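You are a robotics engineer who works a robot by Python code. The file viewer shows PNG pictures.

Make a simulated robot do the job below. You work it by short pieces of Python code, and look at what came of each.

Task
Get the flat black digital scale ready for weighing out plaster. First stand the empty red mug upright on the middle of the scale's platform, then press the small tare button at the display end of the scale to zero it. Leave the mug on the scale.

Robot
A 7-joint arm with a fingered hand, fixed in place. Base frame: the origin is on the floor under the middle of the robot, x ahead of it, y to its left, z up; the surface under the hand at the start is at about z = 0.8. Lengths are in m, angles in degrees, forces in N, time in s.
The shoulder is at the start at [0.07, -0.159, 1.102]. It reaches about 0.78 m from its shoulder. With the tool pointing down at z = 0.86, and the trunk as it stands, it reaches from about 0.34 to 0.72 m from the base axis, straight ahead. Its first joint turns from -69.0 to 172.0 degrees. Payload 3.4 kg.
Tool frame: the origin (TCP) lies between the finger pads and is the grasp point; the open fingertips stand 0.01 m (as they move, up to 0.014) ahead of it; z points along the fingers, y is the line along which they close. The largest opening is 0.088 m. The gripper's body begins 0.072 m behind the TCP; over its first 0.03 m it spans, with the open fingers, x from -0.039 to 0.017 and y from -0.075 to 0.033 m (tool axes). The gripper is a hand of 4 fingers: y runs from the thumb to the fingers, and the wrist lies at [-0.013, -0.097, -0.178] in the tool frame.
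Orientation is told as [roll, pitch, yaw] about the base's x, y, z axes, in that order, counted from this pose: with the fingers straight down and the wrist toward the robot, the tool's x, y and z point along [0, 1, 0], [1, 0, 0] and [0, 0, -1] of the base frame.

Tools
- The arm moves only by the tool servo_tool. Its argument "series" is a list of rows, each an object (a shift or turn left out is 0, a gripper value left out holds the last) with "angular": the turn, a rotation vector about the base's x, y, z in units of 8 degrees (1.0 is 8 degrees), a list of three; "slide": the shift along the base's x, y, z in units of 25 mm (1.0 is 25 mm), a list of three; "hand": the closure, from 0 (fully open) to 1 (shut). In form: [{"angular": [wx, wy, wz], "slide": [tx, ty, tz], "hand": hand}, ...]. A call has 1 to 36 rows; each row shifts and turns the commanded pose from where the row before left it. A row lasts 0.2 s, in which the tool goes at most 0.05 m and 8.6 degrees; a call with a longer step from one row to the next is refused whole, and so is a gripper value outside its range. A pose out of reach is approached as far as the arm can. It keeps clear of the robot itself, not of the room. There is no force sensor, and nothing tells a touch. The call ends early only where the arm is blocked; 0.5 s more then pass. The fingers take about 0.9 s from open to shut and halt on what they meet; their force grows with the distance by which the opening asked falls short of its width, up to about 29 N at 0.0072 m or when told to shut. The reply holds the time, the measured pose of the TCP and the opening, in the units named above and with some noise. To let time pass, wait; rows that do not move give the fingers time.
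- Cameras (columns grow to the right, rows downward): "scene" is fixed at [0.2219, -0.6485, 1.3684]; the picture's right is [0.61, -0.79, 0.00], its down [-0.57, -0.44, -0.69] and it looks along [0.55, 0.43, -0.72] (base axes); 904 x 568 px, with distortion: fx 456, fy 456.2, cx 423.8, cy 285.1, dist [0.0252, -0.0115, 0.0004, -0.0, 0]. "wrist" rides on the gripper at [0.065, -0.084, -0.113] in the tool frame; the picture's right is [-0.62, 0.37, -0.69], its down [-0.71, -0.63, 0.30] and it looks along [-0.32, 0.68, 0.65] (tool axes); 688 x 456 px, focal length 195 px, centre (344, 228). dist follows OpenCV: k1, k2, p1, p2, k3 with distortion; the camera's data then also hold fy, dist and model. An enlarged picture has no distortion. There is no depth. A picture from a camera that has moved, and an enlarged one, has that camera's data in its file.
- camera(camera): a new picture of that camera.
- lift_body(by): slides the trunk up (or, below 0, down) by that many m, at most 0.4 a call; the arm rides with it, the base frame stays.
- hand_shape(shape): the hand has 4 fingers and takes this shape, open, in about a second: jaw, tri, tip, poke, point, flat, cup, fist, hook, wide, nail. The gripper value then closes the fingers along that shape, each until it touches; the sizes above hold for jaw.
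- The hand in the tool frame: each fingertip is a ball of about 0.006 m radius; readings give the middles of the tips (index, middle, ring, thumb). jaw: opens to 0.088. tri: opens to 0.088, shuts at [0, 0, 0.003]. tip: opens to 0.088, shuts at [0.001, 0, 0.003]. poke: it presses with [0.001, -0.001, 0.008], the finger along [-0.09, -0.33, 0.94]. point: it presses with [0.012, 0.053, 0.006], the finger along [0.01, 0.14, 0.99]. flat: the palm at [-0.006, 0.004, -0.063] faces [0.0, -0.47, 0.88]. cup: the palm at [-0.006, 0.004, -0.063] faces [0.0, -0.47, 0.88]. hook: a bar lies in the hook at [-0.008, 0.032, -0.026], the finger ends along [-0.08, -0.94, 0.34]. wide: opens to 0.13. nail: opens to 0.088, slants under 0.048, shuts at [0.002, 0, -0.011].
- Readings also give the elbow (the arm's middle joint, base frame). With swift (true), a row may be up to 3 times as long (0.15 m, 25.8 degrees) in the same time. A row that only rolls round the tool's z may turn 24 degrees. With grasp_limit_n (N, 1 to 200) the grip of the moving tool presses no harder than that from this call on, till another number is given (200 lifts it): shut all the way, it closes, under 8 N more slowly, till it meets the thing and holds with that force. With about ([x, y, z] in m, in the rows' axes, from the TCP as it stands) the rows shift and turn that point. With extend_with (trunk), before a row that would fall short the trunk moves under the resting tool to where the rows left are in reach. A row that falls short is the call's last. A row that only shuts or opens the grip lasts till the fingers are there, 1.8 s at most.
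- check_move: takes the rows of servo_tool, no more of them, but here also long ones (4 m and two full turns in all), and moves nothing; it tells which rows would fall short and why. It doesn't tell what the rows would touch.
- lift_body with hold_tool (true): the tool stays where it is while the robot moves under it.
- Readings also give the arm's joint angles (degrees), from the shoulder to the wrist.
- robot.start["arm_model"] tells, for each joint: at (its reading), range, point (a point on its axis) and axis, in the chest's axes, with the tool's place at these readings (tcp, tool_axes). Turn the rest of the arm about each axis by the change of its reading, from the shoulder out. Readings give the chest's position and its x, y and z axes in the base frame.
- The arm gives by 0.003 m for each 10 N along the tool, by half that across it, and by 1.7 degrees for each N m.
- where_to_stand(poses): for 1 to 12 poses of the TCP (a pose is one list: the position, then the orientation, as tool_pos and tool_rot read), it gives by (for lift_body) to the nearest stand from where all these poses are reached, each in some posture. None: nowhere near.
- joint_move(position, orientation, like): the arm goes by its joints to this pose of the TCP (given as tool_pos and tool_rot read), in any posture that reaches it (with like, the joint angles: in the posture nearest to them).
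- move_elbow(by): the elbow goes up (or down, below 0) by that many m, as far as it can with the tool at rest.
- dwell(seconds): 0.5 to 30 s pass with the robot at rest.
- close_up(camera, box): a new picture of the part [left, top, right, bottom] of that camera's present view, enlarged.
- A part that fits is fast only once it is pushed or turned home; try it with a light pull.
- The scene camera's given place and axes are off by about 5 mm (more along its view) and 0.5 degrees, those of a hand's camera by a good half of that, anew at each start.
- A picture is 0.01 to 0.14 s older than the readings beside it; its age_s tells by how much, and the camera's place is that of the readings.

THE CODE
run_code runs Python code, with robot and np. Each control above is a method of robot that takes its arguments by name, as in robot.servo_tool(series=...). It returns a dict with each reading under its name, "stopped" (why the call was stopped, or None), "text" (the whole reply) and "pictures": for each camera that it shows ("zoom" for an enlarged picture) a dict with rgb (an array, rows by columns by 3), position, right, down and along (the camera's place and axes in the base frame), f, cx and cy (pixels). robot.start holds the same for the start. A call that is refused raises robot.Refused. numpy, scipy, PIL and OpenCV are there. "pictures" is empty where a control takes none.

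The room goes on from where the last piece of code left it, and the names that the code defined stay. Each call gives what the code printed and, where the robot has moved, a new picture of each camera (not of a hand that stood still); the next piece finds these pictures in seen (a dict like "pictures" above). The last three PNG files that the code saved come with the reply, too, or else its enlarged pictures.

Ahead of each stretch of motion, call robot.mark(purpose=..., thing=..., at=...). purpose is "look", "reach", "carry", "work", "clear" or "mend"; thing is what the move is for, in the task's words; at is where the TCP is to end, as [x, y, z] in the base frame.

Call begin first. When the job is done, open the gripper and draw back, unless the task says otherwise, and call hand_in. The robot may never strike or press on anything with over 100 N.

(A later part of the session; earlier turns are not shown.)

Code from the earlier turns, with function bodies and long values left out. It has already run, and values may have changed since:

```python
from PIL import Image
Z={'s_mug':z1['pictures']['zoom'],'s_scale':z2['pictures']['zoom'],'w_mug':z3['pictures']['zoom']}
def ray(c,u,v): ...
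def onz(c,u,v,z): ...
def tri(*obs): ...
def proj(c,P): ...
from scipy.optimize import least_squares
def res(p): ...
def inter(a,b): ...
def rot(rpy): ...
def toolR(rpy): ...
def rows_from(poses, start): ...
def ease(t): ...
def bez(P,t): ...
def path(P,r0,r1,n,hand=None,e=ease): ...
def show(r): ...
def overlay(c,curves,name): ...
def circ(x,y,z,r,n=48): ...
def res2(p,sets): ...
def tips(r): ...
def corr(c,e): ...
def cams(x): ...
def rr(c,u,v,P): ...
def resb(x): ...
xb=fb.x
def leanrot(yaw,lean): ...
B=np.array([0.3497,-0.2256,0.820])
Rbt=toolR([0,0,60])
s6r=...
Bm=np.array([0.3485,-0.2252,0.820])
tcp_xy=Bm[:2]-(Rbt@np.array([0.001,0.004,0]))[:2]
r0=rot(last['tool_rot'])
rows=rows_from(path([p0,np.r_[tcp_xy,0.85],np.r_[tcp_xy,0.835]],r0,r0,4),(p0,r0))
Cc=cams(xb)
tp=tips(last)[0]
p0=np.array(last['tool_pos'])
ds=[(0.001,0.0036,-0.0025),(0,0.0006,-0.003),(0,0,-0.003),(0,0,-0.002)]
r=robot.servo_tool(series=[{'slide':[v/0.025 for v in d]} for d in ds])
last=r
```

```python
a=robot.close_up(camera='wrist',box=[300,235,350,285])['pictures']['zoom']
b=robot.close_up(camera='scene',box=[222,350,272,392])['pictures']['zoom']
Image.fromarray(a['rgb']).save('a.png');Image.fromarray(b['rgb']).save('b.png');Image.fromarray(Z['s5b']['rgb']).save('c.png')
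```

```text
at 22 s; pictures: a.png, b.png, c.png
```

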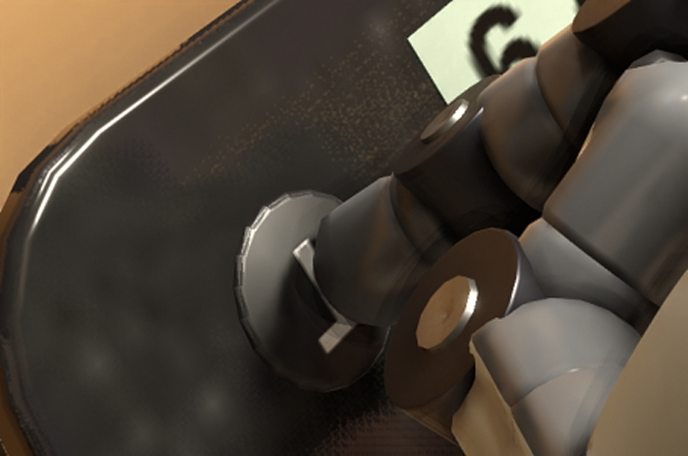

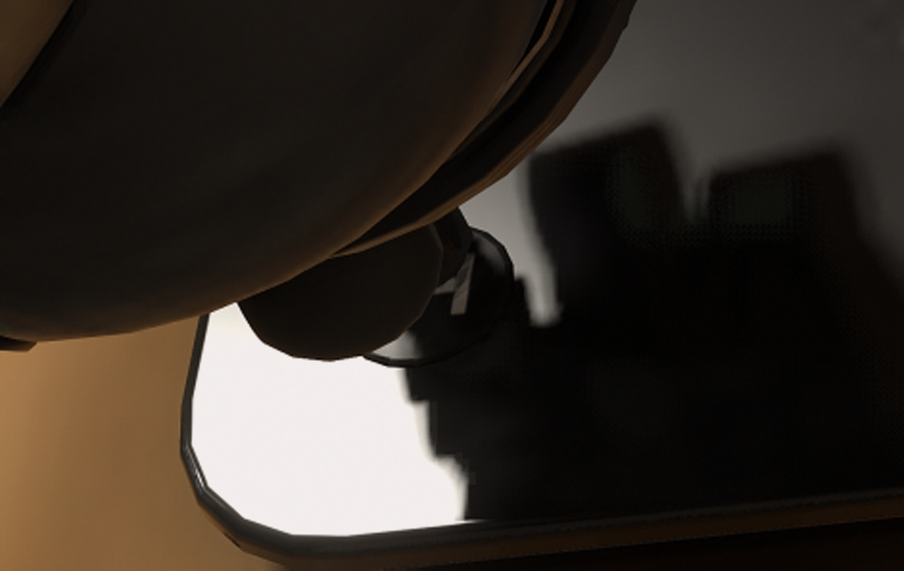

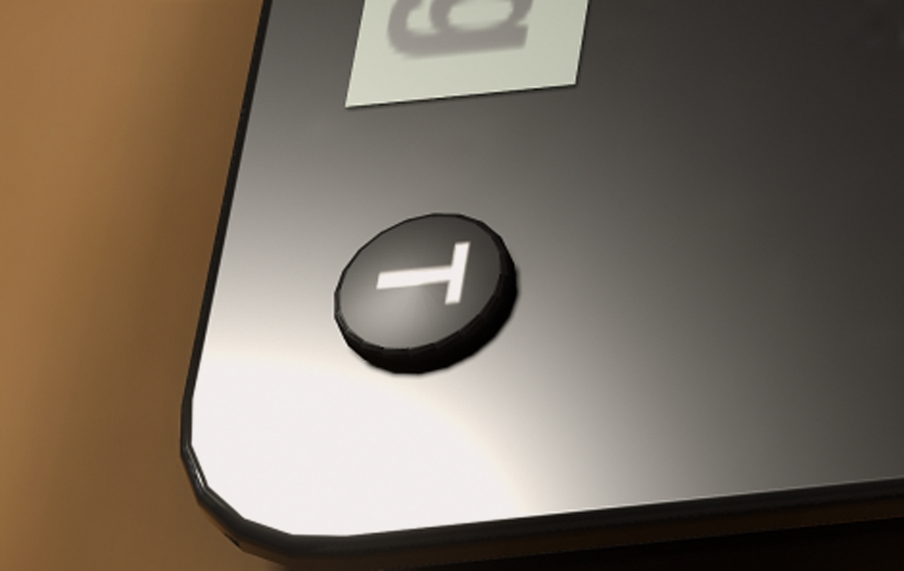

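```python
p0=np.array(last['tool_pos'])
robot.mark(purpose='clear',thing='tare button',at=[float(v) for v in p0+[0,0,0.035]])
ds=[(0,0,0.004),(0,0,0.009),(0,0,0.013),(0,0,0.011)]
r=robot.servo_tool(series=[{'slide':[v/0.025 for v in d]} for d in ds]);show(r);last=r
Z['w9']=robot.close_up(camera='wrist',box=[270,200,390,300])['pictures']['zoom']
```

```text
t: 22.9
tool_pos: [0.3487, -0.2252, 0.8604]
tool_rot: [-0.1, -0.2, 59.9]
finger_gap: 0.0
shape: poke
fingertips: [[0.0022, 0.0004, 0.003], [-0.0073, -0.0027, -0.0389], [-0.021, -0.0064, -0.0466], [0.0052, -0.0012, -0.035]]
joint angles: [160.6, 39.2, -23.8, 130.1, 34.9, -22.1, -131.1]
elbow: [0.1637, -0.344, 1.292]
joints allow a turn about the tool's z of: [20.0, -170.0]
trunk travel left (down, up): [-0.725, 0.115]
chest position: [0.0004, -0.0016, 1.1024]
chest axes: [[1.0, 0.0, -0.0001], [0.0, 1.0, 0.0014], [0.0001, -0.0014, 1.0]]
at 23 s; pictures: scene, wrist, 068_zoom.png
```

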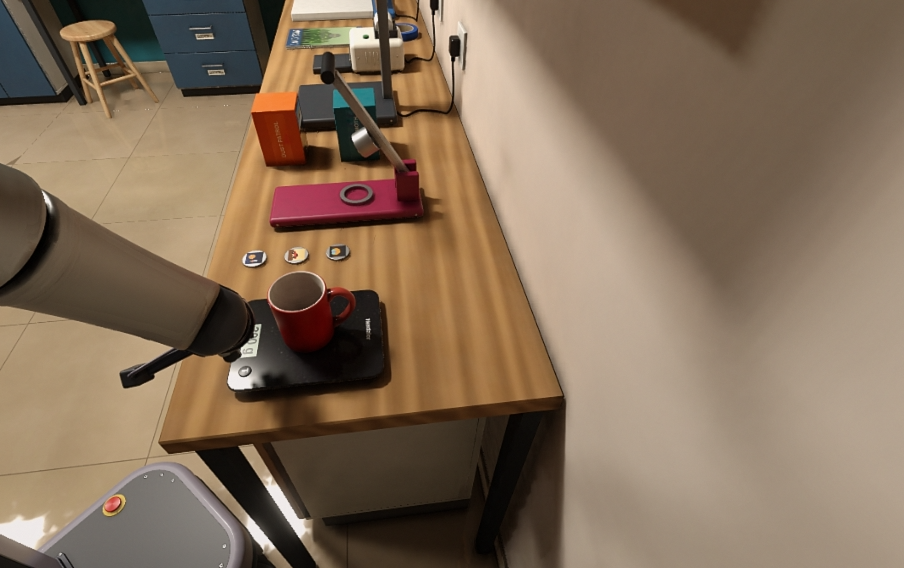

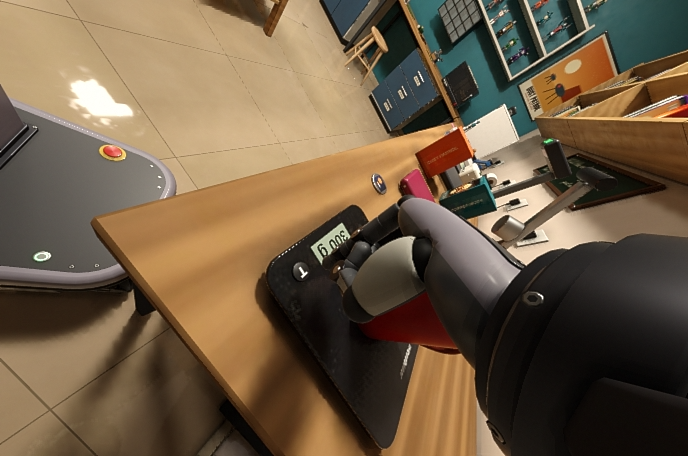

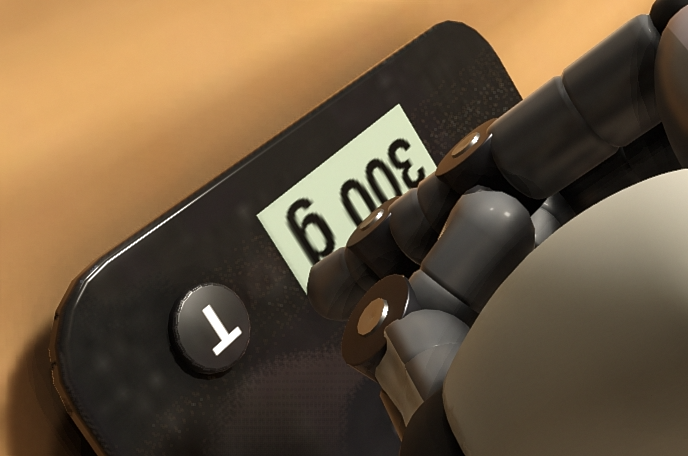

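```python
r=robot.dwell(seconds=2.0);last=r;print(r['t'],r['tool_pos'])
Z['w9']=robot.close_up(camera='wrist',box=[270,200,390,300])['pictures']['zoom']
```

```text
24.9 [0.3487, -0.2253, 0.8604]
at 25 s; pictures: scene, wrist, 071_zoom.png
```

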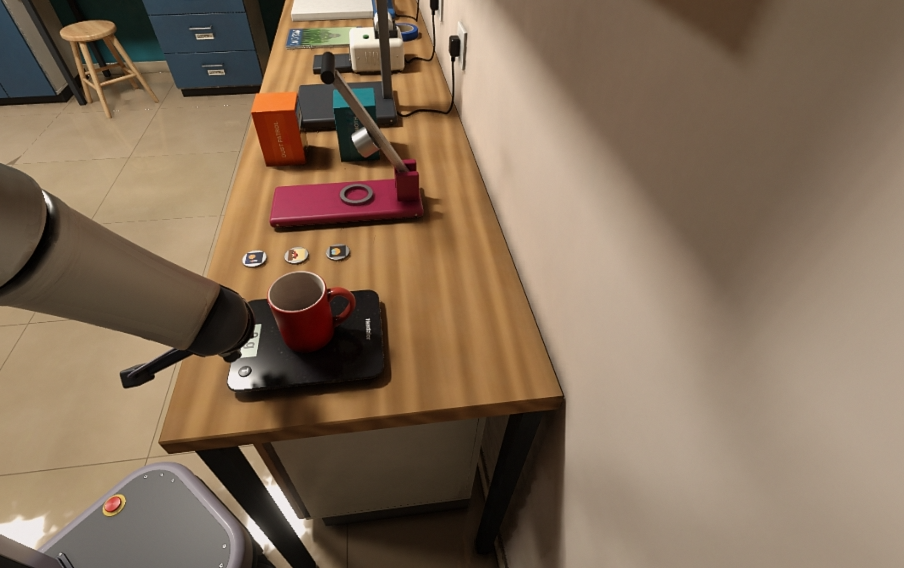

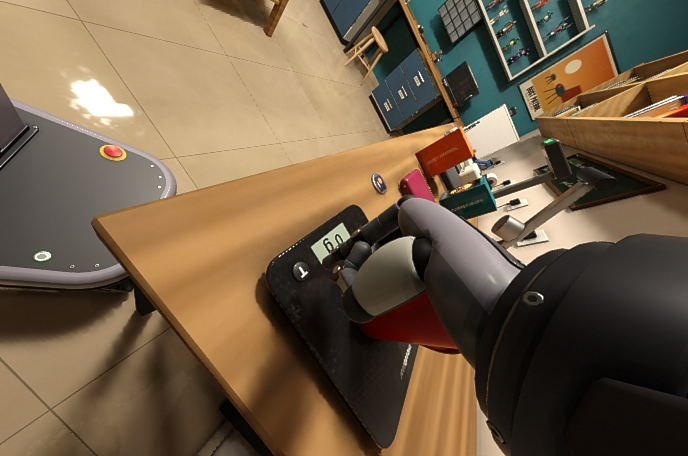

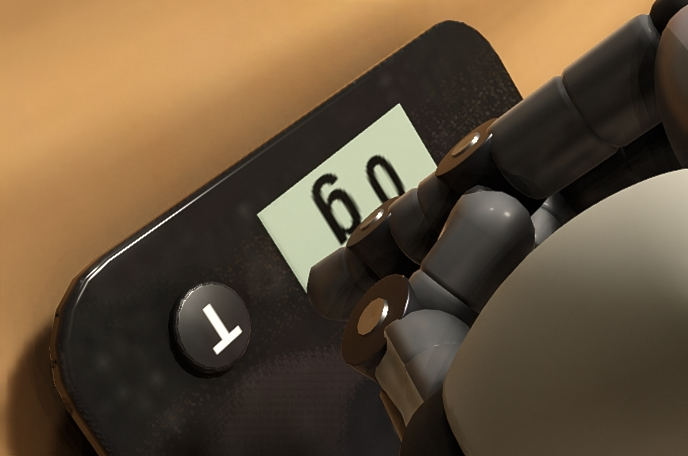

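```python
p0=np.array(last['tool_pos']);r0=rot(last['tool_rot'])
done=False
for end,yaw in (([0.37,-0.225,1.03],60),([0.39,-0.225,1.03],55),([0.40,-0.24,1.03],55),([0.43,-0.23,1.04],50)):
    ps=path([p0,[p0[0],p0[1],0.98],end],r0,rot([0,0,yaw]),8)
    rows=rows_from(ps,(p0,r0));t=robot.check_move(series=rows)['text'].split('\n')[0];print(end,yaw,t,max(np.linalg.norm(x['slide']) for x in rows)*0.025)
    if t.startswith('every row'):
        robot.mark(purpose='clear',thing='scale',at=end)
        r=robot.servo_tool(series=rows);show(r)
        r=robot.hand_shape(shape='jaw');show(r);last=r;done=True;break
if done:
    Z['sf']=robot.close_up(camera='scene',box=[205,255,405,410])['pictures']['zoom']
    Z['wf']=robot.close_up(camera='wrist',box=[200,200,400,400])['pictures']['zoom']
```

```text
[0.37, -0.225, 1.03] 60 every row is in reach 0.033635373900134144
t: 27.0
tool_pos: [0.3699, -0.2256, 1.0309]
tool_rot: [-0.1, -0.2, 59.9]
finger_gap: 0.0
shape: poke
fingertips: [[0.0022, 0.0004, 0.003], [-0.0073, -0.0027, -0.0389], [-0.021, -0.0064, -0.0466], [0.0052, -0.0012, -0.035]]
joint angles: [168.9, -4.3, -35.4, 123.4, 53.0, -66.0, -124.4]
elbow: [0.1453, -0.1535, 1.374]
joints allow a turn about the tool's z of: [20.0, -150.0]
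trunk travel left (down, up): [-0.725, 0.115]
chest position: [0.0005, -0.0011, 1.1019]
chest axes: [[1.0, 0.0, -0.0003], [0.0, 1.0, 0.0009], [0.0003, -0.0009, 1.0]]
t: 27.9
tool_pos: [0.3698, -0.2258, 1.0309]
tool_rot: [-0.1, -0.2, 59.9]
finger_gap: 0.0784
shape: jaw
fingertips: [[0.0055, 0.0479, 0.003], [-0.0091, 0.043, 0.0032], [-0.0233, 0.0441, 0.0027], [-0.0002, -0.0469, 0.0016]]
joint angles: [168.9, -4.3, -35.4, 123.3, 53.0, -66.0, -124.4]
elbow: [0.1453, -0.1535, 1.374]
trunk travel left (down, up): [-0.725, 0.115]
chest position: [0.0004, -0.0012, 1.1019]
chest axes: [[1.0, 0.0, -0.0002], [0.0, 1.0, 0.001], [0.0002, -0.001, 1.0]]
at 28 s; pictures: scene, wrist, 076_zoom.png, 077_zoom.png
```

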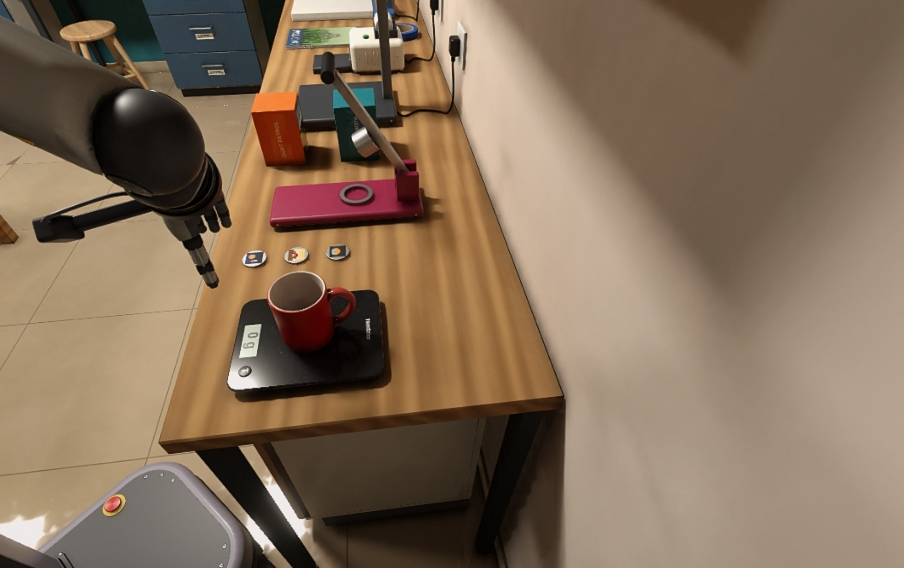

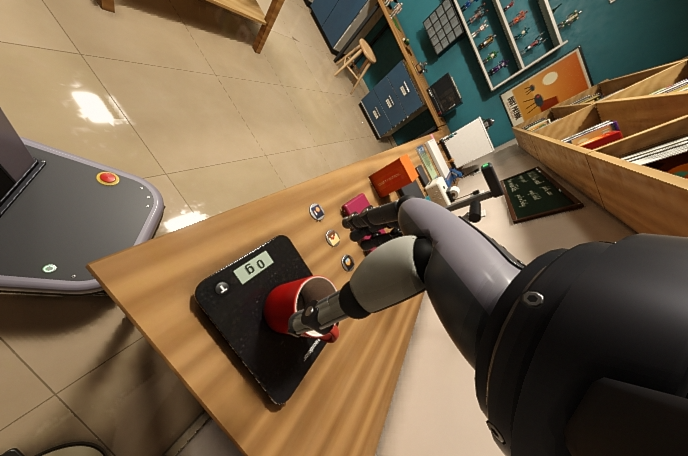

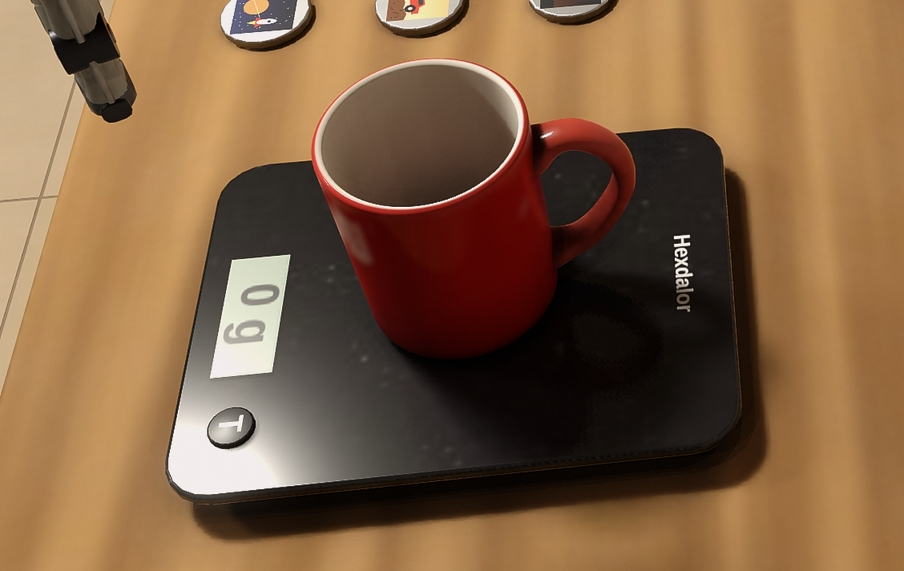

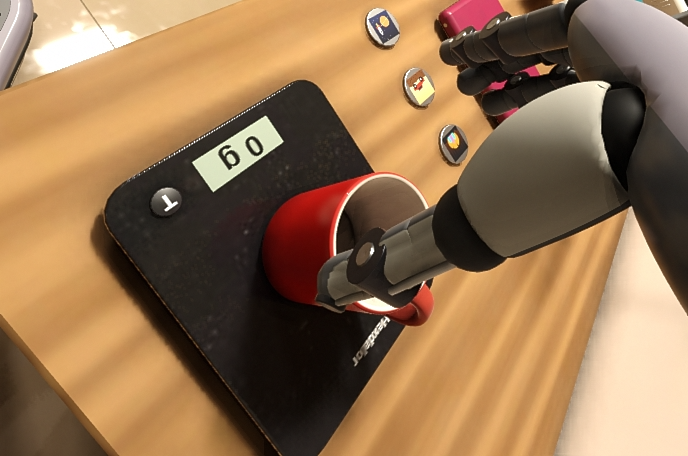

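Request:
hand_in()

```text
Handed in.
```

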